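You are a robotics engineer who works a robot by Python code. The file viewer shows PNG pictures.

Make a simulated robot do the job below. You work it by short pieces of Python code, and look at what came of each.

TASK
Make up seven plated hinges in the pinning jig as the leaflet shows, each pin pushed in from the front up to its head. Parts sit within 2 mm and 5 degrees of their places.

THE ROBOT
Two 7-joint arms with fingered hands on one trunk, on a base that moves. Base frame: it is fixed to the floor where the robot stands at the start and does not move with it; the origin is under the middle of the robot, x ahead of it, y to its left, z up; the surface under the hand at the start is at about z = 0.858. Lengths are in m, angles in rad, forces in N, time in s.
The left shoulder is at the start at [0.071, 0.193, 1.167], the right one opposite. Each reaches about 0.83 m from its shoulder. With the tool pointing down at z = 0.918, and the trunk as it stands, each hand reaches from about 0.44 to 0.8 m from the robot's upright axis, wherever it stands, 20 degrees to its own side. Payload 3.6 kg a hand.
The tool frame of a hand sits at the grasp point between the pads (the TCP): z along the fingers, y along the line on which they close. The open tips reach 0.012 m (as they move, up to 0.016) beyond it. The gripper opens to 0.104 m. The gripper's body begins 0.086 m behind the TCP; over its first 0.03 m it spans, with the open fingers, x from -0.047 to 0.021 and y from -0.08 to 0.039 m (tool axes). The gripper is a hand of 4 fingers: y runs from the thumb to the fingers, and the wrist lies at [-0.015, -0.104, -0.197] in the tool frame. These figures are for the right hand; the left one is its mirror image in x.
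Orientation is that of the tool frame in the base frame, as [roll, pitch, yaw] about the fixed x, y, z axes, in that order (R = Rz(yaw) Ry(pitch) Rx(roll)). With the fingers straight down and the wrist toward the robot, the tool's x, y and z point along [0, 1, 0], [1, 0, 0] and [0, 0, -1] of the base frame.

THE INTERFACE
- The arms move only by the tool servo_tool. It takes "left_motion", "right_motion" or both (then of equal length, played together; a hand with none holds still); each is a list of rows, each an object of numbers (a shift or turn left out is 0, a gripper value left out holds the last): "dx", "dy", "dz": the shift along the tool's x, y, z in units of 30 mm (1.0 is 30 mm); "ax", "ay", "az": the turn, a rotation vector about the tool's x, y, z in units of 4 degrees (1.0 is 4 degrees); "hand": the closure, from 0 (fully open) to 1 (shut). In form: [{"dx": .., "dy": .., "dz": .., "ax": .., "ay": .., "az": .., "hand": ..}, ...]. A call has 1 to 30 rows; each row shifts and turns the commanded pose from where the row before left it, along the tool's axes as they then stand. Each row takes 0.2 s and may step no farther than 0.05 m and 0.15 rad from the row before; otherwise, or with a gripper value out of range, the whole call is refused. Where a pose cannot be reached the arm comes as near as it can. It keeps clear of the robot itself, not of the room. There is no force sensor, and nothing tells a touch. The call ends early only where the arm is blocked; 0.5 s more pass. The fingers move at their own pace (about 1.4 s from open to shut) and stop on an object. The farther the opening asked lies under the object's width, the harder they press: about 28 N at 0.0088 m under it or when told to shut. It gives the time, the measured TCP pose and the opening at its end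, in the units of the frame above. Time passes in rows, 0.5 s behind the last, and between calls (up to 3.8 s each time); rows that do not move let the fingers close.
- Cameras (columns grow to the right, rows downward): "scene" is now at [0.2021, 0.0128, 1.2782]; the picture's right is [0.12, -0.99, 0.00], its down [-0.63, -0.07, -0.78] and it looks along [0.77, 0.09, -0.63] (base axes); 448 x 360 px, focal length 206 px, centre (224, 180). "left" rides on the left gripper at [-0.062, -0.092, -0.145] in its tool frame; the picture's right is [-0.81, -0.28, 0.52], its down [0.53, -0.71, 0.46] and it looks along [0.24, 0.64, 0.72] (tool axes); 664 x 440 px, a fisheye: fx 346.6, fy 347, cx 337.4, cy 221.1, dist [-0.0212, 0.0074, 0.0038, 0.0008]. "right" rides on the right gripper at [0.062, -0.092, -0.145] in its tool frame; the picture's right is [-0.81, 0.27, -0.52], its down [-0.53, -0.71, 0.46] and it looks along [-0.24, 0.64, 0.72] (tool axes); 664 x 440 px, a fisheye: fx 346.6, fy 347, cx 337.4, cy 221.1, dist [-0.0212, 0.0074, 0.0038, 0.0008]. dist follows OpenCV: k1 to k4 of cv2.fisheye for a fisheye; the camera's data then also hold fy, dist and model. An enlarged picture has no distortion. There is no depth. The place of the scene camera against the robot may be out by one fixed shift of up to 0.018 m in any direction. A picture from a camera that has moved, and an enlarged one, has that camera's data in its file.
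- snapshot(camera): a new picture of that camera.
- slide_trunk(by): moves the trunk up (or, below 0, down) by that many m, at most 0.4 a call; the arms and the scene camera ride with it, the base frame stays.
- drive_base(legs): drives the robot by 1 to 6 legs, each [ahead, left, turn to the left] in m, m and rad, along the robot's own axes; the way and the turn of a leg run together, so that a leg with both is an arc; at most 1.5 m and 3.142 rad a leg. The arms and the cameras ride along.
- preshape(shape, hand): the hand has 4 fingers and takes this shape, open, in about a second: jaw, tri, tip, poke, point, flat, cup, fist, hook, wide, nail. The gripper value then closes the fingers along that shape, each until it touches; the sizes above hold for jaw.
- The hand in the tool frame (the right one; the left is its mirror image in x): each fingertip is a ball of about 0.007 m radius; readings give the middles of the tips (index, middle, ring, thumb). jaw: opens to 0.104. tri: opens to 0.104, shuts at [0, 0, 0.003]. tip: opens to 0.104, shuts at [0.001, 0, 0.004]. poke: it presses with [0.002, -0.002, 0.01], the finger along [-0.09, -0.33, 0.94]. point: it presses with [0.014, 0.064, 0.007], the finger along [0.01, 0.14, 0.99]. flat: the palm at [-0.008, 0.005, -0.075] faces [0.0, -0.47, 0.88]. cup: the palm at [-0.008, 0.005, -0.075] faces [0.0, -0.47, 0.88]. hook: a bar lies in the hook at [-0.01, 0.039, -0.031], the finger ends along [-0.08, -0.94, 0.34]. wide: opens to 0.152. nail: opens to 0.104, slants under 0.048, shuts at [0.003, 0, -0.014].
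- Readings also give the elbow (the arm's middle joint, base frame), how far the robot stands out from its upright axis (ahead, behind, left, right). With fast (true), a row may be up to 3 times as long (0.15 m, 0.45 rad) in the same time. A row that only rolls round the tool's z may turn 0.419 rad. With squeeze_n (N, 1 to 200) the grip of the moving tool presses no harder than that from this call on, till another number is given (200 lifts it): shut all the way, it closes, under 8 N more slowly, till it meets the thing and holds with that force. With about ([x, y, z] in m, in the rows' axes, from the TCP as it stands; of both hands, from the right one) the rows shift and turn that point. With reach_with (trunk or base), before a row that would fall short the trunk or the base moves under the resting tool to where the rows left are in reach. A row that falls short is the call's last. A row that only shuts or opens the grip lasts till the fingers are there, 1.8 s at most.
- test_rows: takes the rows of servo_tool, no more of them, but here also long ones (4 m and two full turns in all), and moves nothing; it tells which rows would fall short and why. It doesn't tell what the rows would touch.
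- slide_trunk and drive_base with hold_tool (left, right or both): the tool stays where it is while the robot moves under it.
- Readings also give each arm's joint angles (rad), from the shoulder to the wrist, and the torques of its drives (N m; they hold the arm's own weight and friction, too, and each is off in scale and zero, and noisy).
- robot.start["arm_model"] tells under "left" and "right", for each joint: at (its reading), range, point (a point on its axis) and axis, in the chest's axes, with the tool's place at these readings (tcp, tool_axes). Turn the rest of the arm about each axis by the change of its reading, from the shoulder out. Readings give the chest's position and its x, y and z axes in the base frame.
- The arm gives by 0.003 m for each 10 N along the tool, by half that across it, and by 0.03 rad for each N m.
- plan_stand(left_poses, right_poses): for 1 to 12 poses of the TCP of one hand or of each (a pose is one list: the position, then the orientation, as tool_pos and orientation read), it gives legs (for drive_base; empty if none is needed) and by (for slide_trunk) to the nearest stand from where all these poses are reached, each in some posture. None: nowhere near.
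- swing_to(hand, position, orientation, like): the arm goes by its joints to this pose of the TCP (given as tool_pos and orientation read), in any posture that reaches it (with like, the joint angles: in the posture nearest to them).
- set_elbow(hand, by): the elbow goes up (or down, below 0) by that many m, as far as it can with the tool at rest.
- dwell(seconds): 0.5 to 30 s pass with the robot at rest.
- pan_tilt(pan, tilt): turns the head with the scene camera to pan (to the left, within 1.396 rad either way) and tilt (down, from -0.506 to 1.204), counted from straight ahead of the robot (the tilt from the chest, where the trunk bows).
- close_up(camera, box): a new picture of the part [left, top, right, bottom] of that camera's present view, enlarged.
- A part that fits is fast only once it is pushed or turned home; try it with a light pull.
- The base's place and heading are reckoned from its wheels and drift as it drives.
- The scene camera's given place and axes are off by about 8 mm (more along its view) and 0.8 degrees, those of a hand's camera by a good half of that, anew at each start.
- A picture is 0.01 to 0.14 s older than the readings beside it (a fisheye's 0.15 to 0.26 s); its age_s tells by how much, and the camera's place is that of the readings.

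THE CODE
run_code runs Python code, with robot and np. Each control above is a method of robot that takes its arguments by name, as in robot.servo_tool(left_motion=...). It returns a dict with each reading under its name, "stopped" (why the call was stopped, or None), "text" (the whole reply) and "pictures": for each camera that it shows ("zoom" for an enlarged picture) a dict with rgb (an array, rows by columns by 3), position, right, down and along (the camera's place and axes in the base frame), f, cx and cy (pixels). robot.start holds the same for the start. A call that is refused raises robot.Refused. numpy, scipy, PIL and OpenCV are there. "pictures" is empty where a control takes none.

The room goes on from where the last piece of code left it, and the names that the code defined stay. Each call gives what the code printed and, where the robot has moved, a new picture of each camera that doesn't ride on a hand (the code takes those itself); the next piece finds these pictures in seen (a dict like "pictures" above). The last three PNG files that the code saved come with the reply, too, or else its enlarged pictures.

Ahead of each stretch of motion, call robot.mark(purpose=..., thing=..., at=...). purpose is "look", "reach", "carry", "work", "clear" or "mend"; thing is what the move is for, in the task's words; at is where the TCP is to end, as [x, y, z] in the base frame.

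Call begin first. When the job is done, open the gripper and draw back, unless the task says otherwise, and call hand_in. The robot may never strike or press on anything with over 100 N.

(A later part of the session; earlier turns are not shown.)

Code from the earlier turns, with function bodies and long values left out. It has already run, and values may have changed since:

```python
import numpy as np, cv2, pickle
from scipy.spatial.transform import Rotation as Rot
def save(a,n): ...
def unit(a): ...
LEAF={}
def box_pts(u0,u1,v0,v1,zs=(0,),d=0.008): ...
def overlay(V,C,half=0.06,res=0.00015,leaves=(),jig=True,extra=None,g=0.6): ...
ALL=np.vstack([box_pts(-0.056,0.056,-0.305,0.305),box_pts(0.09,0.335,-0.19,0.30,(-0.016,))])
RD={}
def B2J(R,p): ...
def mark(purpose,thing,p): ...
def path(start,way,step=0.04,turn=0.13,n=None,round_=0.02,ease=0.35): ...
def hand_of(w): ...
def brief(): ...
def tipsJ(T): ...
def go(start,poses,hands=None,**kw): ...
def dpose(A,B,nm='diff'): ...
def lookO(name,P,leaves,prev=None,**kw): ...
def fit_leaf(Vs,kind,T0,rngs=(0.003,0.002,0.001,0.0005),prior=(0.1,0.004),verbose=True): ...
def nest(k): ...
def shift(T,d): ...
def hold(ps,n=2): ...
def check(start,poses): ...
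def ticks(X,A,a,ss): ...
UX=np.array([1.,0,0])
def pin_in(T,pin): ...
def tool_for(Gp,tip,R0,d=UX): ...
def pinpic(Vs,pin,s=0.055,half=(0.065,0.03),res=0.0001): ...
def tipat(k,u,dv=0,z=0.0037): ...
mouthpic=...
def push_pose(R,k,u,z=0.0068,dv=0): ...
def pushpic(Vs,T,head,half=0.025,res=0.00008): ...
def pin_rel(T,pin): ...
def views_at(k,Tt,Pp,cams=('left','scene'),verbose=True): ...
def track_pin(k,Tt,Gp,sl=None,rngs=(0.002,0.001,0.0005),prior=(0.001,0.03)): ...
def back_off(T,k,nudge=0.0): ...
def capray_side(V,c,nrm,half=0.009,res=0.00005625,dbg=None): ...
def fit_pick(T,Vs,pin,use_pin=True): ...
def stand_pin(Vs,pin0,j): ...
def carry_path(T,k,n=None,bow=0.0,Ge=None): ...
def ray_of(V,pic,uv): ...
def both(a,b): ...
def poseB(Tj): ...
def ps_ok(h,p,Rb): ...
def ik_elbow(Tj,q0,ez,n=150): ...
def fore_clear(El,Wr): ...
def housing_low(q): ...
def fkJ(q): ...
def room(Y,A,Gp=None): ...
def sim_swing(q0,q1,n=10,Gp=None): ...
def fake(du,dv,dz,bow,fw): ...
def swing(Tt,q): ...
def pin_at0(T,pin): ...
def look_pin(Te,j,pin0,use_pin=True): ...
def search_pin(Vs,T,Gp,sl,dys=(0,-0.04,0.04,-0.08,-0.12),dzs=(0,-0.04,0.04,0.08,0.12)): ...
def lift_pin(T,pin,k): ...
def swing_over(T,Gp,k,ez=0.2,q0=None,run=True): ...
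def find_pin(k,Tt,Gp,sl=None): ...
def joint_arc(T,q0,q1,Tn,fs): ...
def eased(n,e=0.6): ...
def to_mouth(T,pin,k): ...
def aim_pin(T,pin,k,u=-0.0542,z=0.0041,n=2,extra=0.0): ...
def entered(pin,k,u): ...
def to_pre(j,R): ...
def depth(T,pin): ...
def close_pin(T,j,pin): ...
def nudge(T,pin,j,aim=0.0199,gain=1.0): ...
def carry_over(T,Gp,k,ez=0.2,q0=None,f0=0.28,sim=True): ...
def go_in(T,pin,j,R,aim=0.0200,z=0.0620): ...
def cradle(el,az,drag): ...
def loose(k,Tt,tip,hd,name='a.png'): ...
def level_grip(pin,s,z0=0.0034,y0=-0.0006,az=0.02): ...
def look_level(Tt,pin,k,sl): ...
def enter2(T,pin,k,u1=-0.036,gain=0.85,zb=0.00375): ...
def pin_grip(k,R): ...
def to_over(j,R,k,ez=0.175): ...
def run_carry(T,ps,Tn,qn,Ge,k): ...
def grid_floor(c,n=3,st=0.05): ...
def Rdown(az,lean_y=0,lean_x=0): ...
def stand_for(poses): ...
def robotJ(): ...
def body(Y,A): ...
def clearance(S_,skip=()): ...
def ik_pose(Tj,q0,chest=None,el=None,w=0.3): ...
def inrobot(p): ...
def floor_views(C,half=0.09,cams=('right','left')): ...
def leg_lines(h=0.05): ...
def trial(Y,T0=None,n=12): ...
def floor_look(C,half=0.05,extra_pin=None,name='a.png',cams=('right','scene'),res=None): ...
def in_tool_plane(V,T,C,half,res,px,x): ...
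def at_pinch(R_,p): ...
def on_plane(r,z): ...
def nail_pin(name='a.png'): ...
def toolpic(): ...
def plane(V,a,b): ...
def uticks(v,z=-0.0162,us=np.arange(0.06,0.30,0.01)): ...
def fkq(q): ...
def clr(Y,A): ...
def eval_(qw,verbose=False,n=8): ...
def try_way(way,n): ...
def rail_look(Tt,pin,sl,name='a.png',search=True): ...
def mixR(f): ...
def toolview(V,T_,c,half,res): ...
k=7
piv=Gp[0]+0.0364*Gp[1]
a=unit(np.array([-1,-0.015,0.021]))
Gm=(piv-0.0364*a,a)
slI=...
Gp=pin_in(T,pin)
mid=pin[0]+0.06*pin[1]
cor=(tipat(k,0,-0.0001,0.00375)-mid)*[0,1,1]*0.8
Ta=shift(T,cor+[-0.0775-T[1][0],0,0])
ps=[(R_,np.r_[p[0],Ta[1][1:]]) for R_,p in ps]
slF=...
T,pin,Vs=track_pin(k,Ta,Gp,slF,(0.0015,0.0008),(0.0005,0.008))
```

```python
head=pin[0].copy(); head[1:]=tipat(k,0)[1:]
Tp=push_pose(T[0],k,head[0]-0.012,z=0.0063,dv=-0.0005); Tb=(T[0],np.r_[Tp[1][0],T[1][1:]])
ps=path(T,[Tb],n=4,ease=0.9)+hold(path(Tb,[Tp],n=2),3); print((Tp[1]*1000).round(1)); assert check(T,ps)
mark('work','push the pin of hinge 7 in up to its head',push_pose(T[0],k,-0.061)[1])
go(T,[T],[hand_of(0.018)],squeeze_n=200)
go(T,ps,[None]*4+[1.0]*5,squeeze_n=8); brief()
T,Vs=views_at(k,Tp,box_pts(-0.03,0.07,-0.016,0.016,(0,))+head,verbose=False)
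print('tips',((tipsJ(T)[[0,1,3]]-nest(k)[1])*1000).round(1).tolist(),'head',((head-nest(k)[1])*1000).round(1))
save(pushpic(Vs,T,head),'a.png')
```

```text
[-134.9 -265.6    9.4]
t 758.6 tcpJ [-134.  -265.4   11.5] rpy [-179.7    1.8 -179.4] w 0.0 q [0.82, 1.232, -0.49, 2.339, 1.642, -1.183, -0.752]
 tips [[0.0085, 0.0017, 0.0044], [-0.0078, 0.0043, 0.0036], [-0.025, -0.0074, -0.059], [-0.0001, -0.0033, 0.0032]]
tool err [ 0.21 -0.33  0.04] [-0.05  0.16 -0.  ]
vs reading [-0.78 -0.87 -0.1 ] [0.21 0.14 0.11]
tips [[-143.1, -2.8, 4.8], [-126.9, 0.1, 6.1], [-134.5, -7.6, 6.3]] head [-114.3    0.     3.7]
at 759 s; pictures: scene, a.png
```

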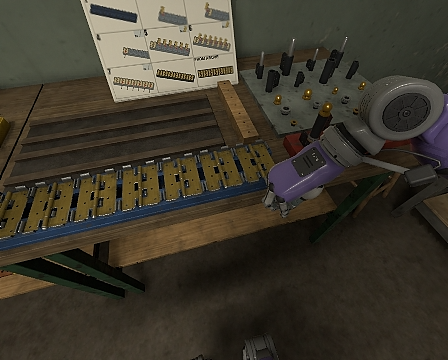

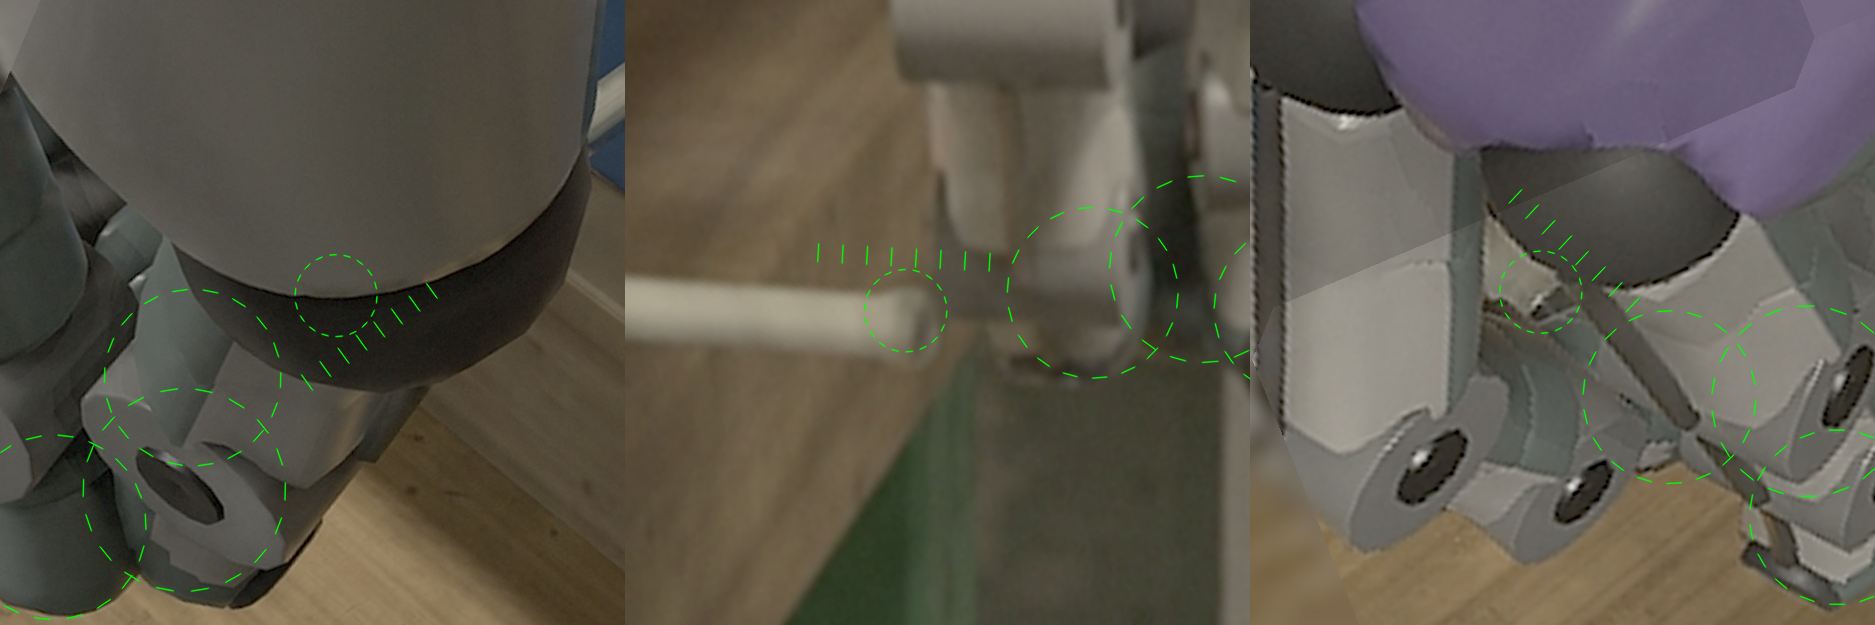

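```python
MID=np.array([-0.0086,0.0038,0.0035])
T1=push_pose(T[0],k,-0.1225,z=0.0053,dv=-0.0003); Tm_=push_pose(T[0],k,-0.085,z=0.0061,dv=-0.0003); T2=push_pose(T[0],k,-0.0606,dv=-0.0003)
ps=[T1]+path(T1,[Tm_,T2],n=12,ease=0.8,round_=0.008); assert check(T,ps)
go(T,hold(ps,3)); brief(); print(RD['right_joint torques'])
head=tipat(k,-0.0552)
T,Vs=views_at(k,T2,box_pts(-0.03,0.115,-0.016,0.016,(0,))+head,verbose=False)
print('tips',((tipsJ(T)[[0,1,3]]-nest(k)[1])*1000).round(1).tolist(),'ball',((T[0]@MID+T[1]-nest(k)[1])*1000).round(1))
for c in 'AB': dpose(fit_leaf(Vs,c,LEAF[c+'#%d'%k],(0.001,0.0005),verbose=False),nest(k),c+' in nest')
save(np.vstack([pushpic(Vs,T,head),np.hstack([overlay(X,tipat(k,0.048),(0.025,0.0125),0.00008,jig=False) for X in Vs])]),'a.png')
```

```text
t 762.6 tcpJ [ -70.5 -266.6   11.9] rpy [-179.7    1.6 -179.2] w 0.0 q [1.014, 1.037, -0.557, 2.101, 1.627, -1.354, -0.813]
 tips [[0.0085, 0.0017, 0.0044], [-0.0084, 0.0039, 0.0031], [-0.0247, -0.0048, -0.0651], [-0.0003, -0.0042, 0.0036]]
[10.39, 7.09, 7.45, 1.32, -0.51, 1.3, -0.1]
tool err [-1.81 -0.32 -0.63] [ 0.08 -0.05  0.07]
vs reading [-0.57  0.15 -0.57] [ 0.35 -0.13 -0.06]
tips [[-79.4, -2.9, 4.8], [-62.6, -0.5, 6.6], [-70.6, -8.7, 5.8]] ball [-62.4  -0.6   6.2]
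A in nest [ 0.34 -0.01 -0.3 ] [ 0.17 -0.02 -0.25]
B in nest [ 0.37 -0.25 -0.23] [-0.32  0.07  0.01]
at 764 s; pictures: scene, a.png
```

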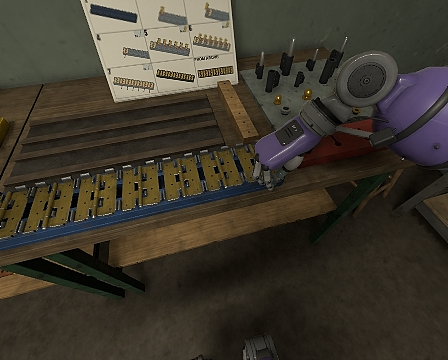

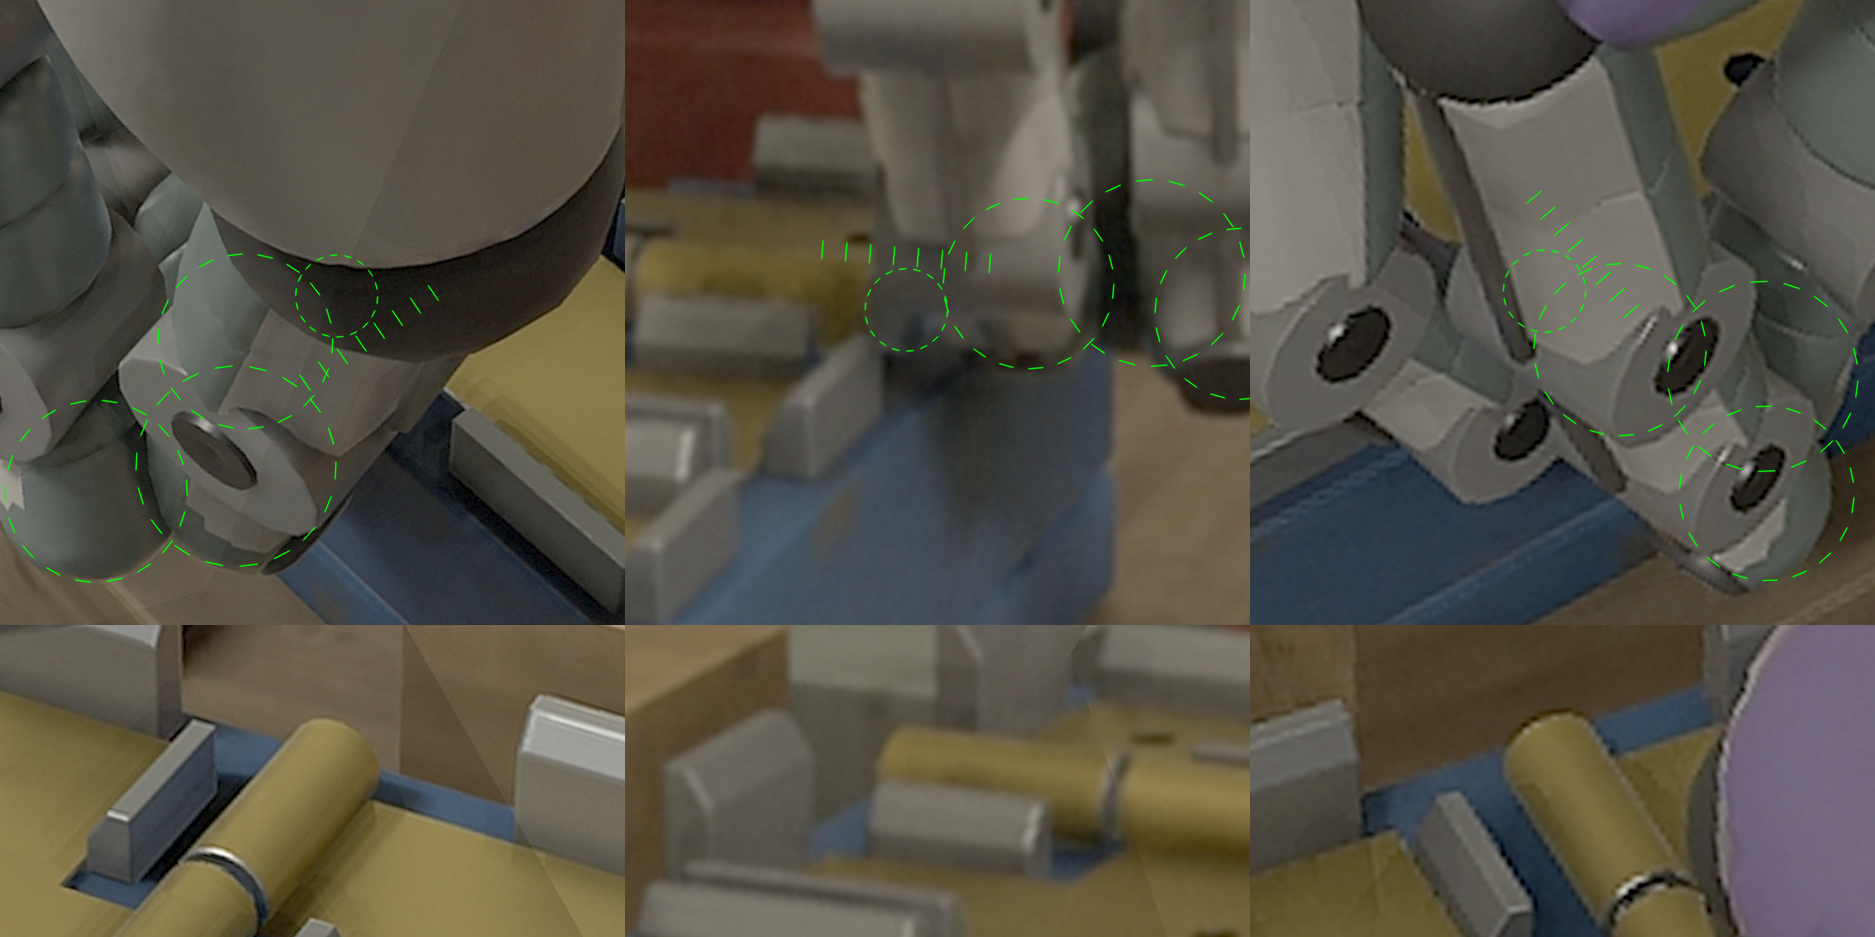

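```python
T,Vs=back_off(T,7,0)
```

```text
t 765.1 tcpJ [ -82.7 -278.1   53.5] rpy [-179.7    1.8 -179.3] w 0.0249 q [1.045, 1.114, -0.482, 2.168, 1.731, -1.395, -0.766]
 tips [[0.0092, 0.0204, 0.0039], [-0.0083, 0.0207, 0.0037], [-0.0254, -0.0071, -0.0546], [0.0002, -0.0214, 0.0037]]
tool err [1.71 0.03 0.46] [-0.11 -0.16 -0.16]
vs reading [-0.65 -0.27  0.27] [ 0.24 -0.06 -0.04]
A in nest [ 0.4   0.02 -0.35] [ 0.08  0.02 -0.32]
B in nest [ 0.34 -0.26 -0.16] [-0.34  0.11 -0.05]
at 765 s; pictures: scene, a.png
```

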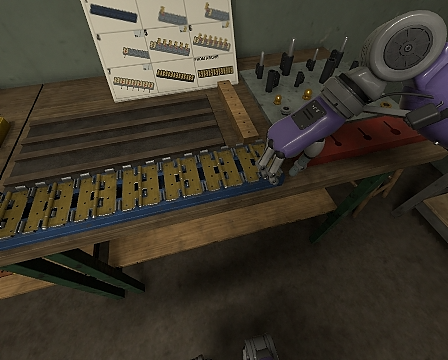

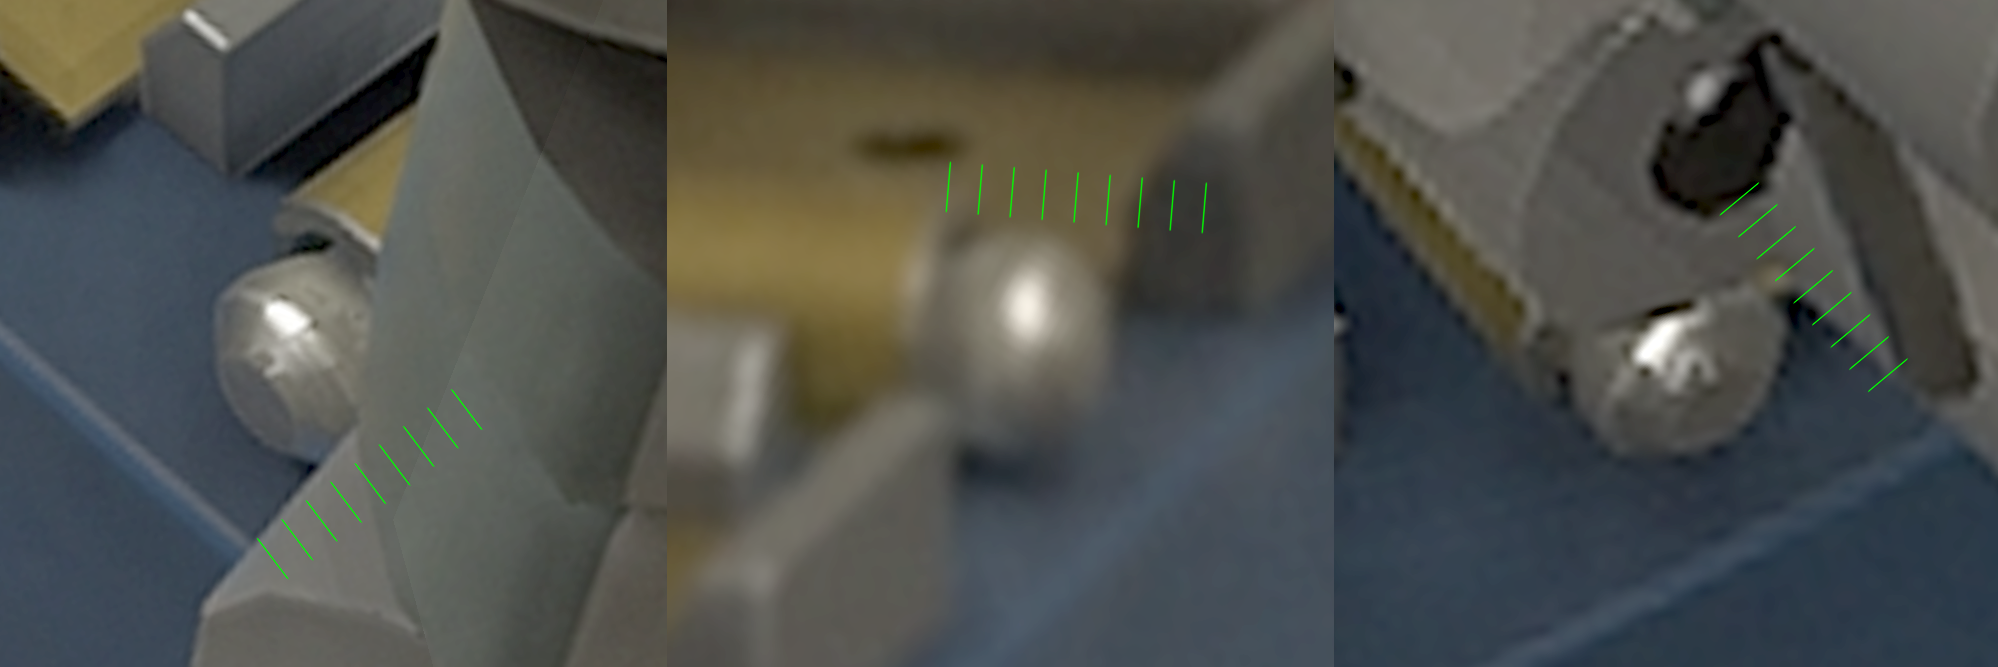

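```python
Pall=np.vstack([box_pts(-0.062,0.060,-0.31,0.31,(0,0.008)),ALL[::2]])
def heads_view():
    Ph=np.vstack([tipat(j,u,dv,z) for j in range(1,8) for u in(-0.064,-0.04) for dv in (-0.012,0.012) for z in (0,0.012)])
    return [lookO(c,np.vstack([Ph,ALL[::2]]),list(LEAF),verbose=True) for c in ('left','scene')]
VF=heads_view()
rows=[np.hstack([overlay(X,tipat(j,-0.052),0.0085,0.00006,jig=False,extra=ticks(X,tipat(j,0),UX,np.array([-0.0551,-0.0506]))) for j in range(1,8)]) for X in VF]
save(np.vstack(rows)[:,:1998],'a.png')
for j in range(1,8):
    for c in 'AB':
        try: dpose(fit_leaf(VF,c,LEAF[c+'#%d'%j],(0.001,0.0005),verbose=False),nest(j),'%s%d'%(c,j))
        except Exception as e: print(c,j,e)
```

```text
left n 1149 in 998 med 0.080 rot [-0.1  1.2  0.6] shift [ 0.04 -0.12  0.05] sd [0.12 0.05 0.12]
scene n 1947 in 1751 med 0.065 rot [ 0.7  1.7 -1.8] shift [-0.77  0.93  0.1 ] sd [0.14 0.09 0.12]
A1 [ 0.4   0.11 -0.01] [ 0.3   0.07 -0.3 ]
B1 [ 0.35 -0.2  -0.07] [-0.2   0.11  0.13]
A2 [ 0.27 -0.1  -0.11] [ 0.14  0.09 -0.03]
B2 [-0.03 -0.24 -0.01] [-0.35  0.06  0.17]
A3 [ 0.32  0.19 -0.12] [ 0.19  0.06 -0.36]
B3 [ 0.29 -0.37 -0.03] [-0.35  0.11  0.03]
A4 [ 0.4   0.2  -0.22] [-0.09  0.13 -0.36]
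B4 [ 0.35 -0.09  0.02] [-0.52  0.16  0.06]
A5 [ 0.4   0.18 -0.23] [-0.1   0.13 -0.38]
B5 [ 0.34 -0.26 -0.05] [-0.43  0.16 -0.01]
A6 [ 0.38  0.16 -0.18] [ 0.01  0.12 -0.36]
B6 [ 0.1  -0.24 -0.09] [-0.38  0.15 -0.06]
A7 [ 0.52  0.07 -0.31] [ 0.12  0.11 -0.41]
B7 [ 0.36 -0.23 -0.16] [-0.38  0.11 -0.1 ]
at 765 s; pictures: a.png
```

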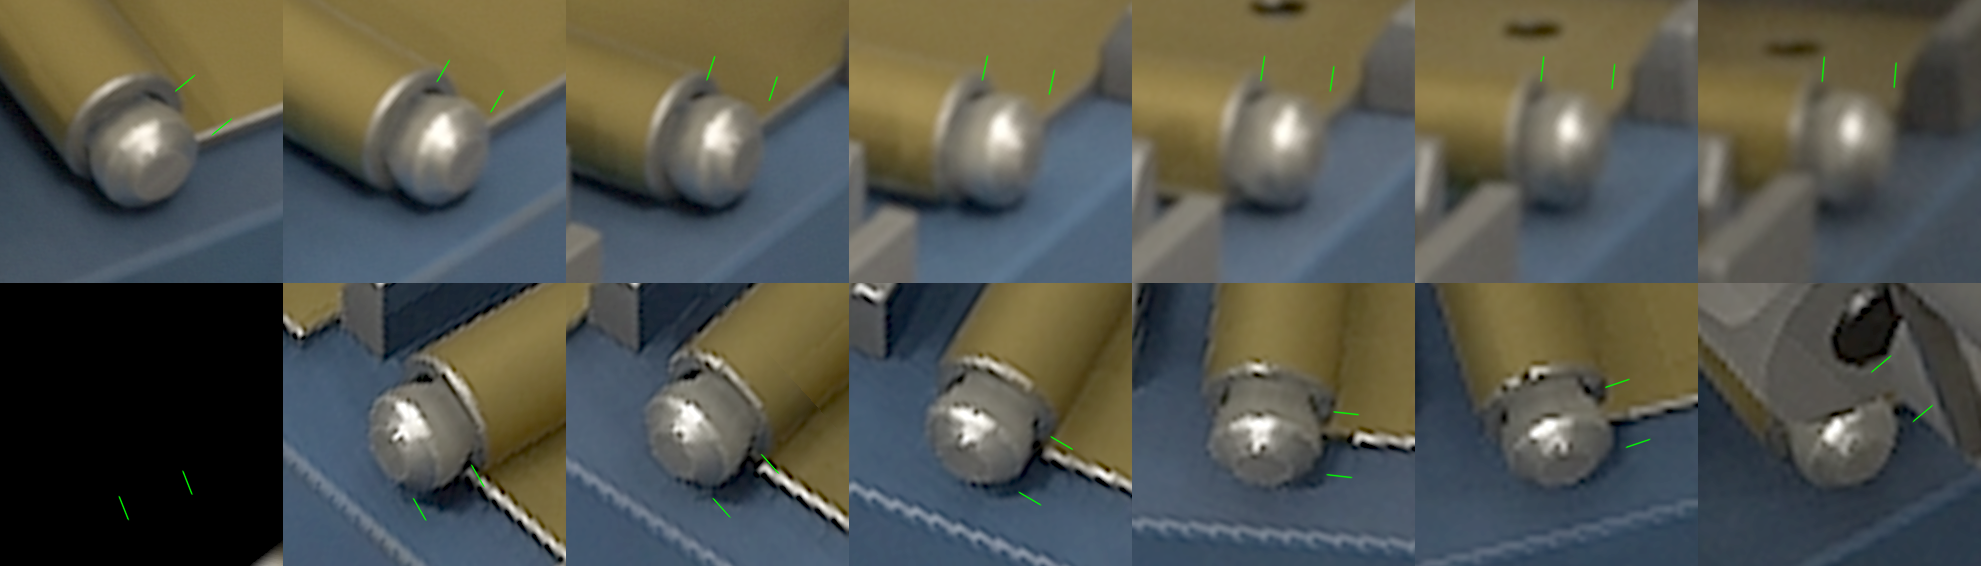

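```python
Te=(T[0],np.array([-0.135,-0.300,0.150]))
ps=path(T,[Te],n=7,ease=0.8)
q=np.array(RD['right_joint angles']); cl=[]
for Y in ps:
    q,e,mg,A=ik_pose(Y,q); cl.append((clearance(body(Y,A)),round(mg,2)))
print(cl); assert check(T,ps)
mark('clear','finished hinges',Te[1])
h0=hand_of(0.026)
go(T,hold(ps,1),list(np.linspace(h0,0,8)[1:])+[None],squeeze_n=200); brief()
r=robot.snapshot(camera='scene')
from PIL import Image
z1=robot.close_up(camera='scene',box=[60,0,250,110])['pictures']['zoom']['rgb']
z2=robot.close_up(camera='scene',box=[0,70,320,280])['pictures']['zoom']['rgb']
z3=robot.snapshot(camera='left')['pictures']['left']['rgb']
for im,nm in((z1,'a.png'),(z2,'b.png'),(z3,'c.png')):
    I=Image.fromarray(im); I.resize((I.width*2,I.height*2),Image.LANCZOS).save(nm)
```

```text
[((42, 'h7', 'jig'), np.float64(0.33)), ((57, 'h7', 'jig'), np.float64(0.3)), ((78, 'h7', 'jig'), np.float64(0.27)), ((99, 'h6', 'plunger'), np.float64(0.24)), ((113, 'h6', 'plunger'), np.float64(0.22)), ((124, 'h6', 'plunger'), np.float64(0.21)), ((130, 'h6', 'plunger'), np.float64(0.2))]
t 767.2 tcpJ [-133.3 -299.7  152.3] rpy [-179.7    1.9 -179.2] w 0.0966 q [1.115, 1.34, -0.284, 2.307, 2.054, -1.436, -0.672]
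 tips [[0.0093, 0.055, 0.0034], [-0.0073, 0.0581, 0.0042], [-0.0254, -0.0071, -0.0546], [0.0003, -0.0589, 0.0021]]
at 769 s; pictures: scene, a.png, b.png, c.png
```

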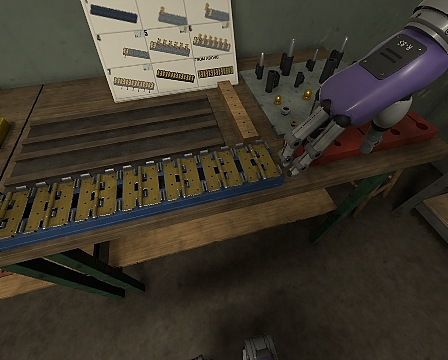

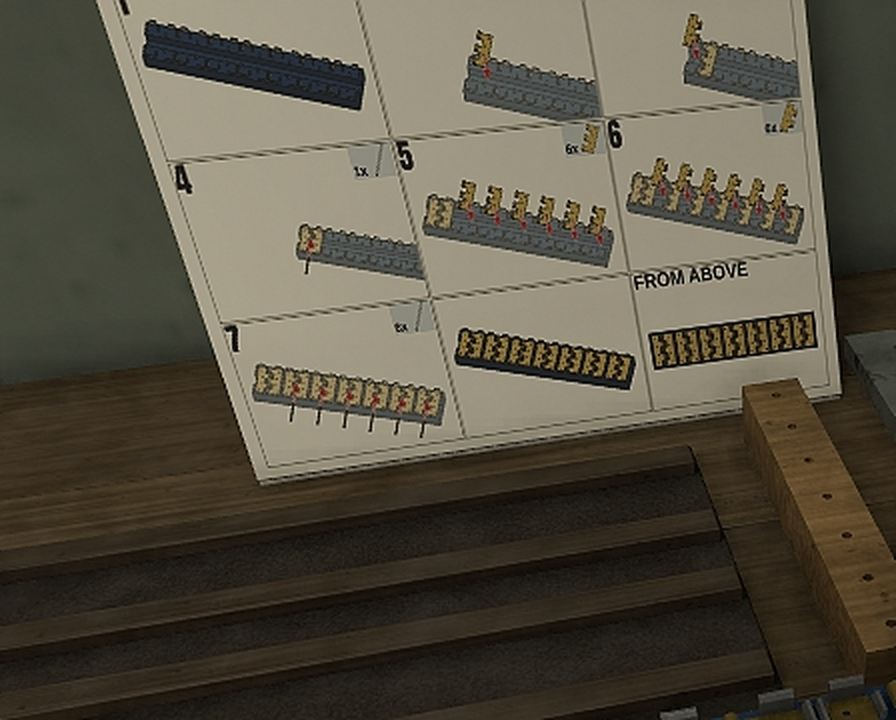

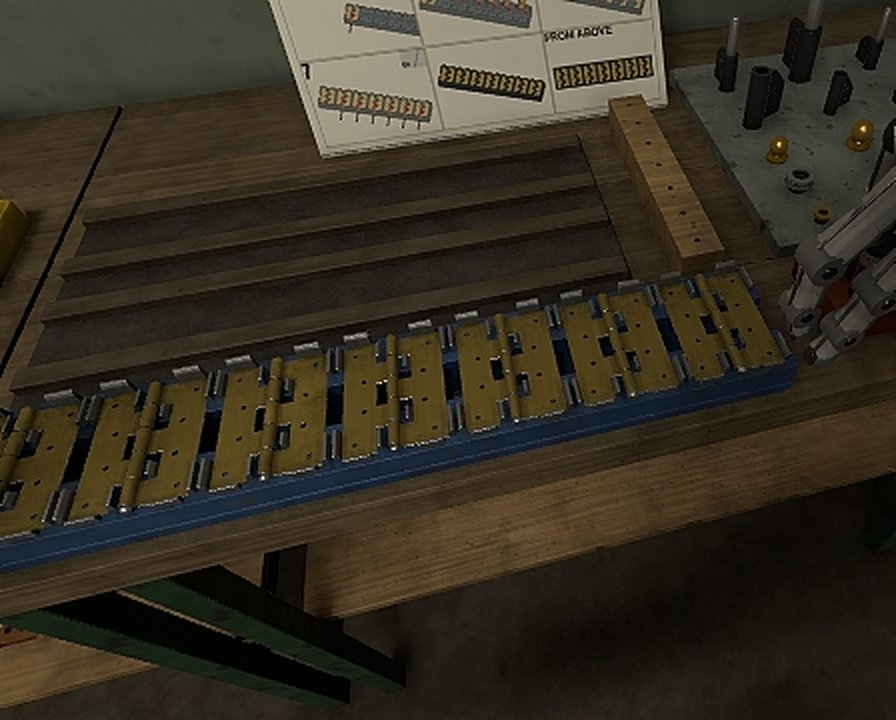

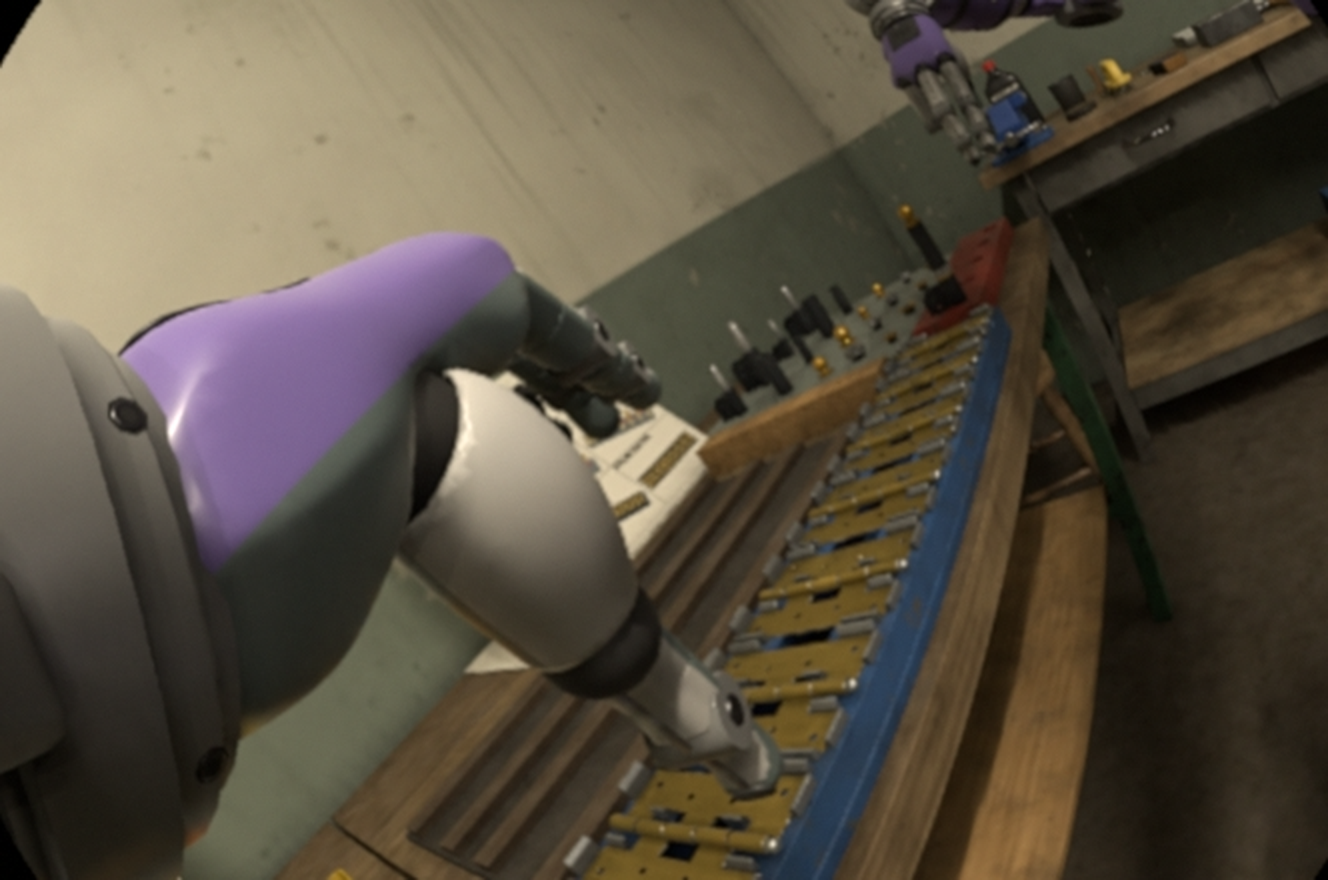

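```python
print([k_ for k_ in RD if 'left' in k_])
Rl=Rot.from_euler('xyz',RD['left_orientation']).as_matrix() if 'left_orientation' in RD else np.eye(3)
RlJ,pl_=B2J(Rl,np.array(RD['left_tool_pos'])); print((pl_*1000).round(),((np.array(RD['left_fingertips'])@RlJ.T+pl_)*1000).round(),RD['left_grip_width'])
VF=heads_view()
rows=[np.hstack([overlay(X,tipat(j,-0.052),0.0085,0.00006,jig=False,extra=ticks(X,tipat(j,0),UX,np.array([-0.0551,-0.0506]))) for j in range(1,8)]) for X in VF]
save(np.vstack(rows)[:,:1998],'a.png')
```

```text
['left_tool_pos', 'left_orientation', 'left_grip_width', 'left_shape', 'left_fingertips', 'left_joint angles', 'left_joint torques', 'left_elbow', 'trunk travel left (down, up)', "left joints allow a turn about the tool's z of"]
[-106.  253.  141.] [[ -87.  209.  175.]
 [ -72.  217.  175.]
 [ -58.  226.  179.]
 [-128.  292.  104.]] 0.1038
left n 1145 in 999 med 0.077 rot [-0.1  1.3  0.6] shift [ 0.03 -0.07  0.09] sd [0.12 0.05 0.12]
scene n 2043 in 1849 med 0.065 rot [ 0.7  1.7 -1.8] shift [-0.8   1.    0.04] sd [0.14 0.08 0.12]
at 781 s; pictures: a.png
```

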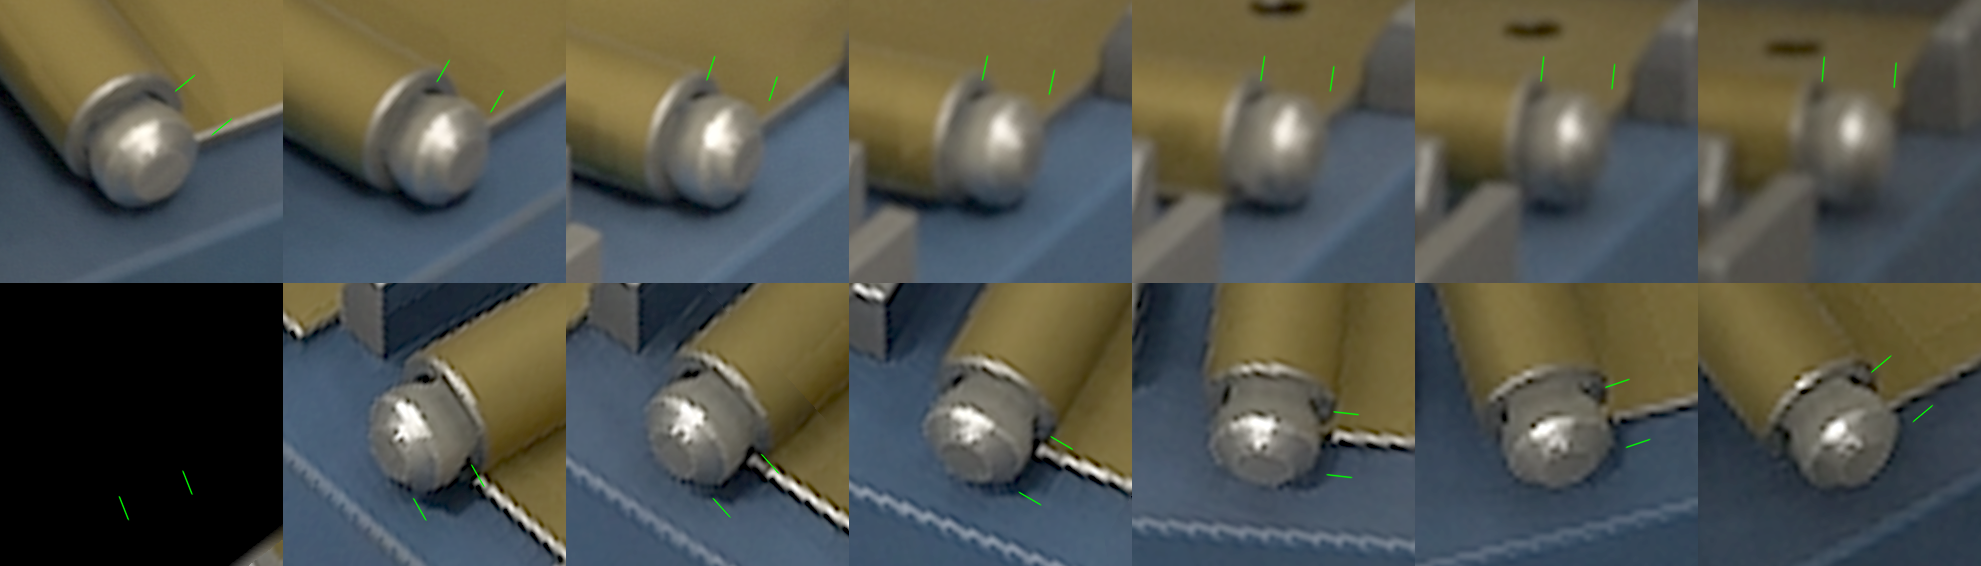

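Request:
hand_in()

```text
Handed in.
```

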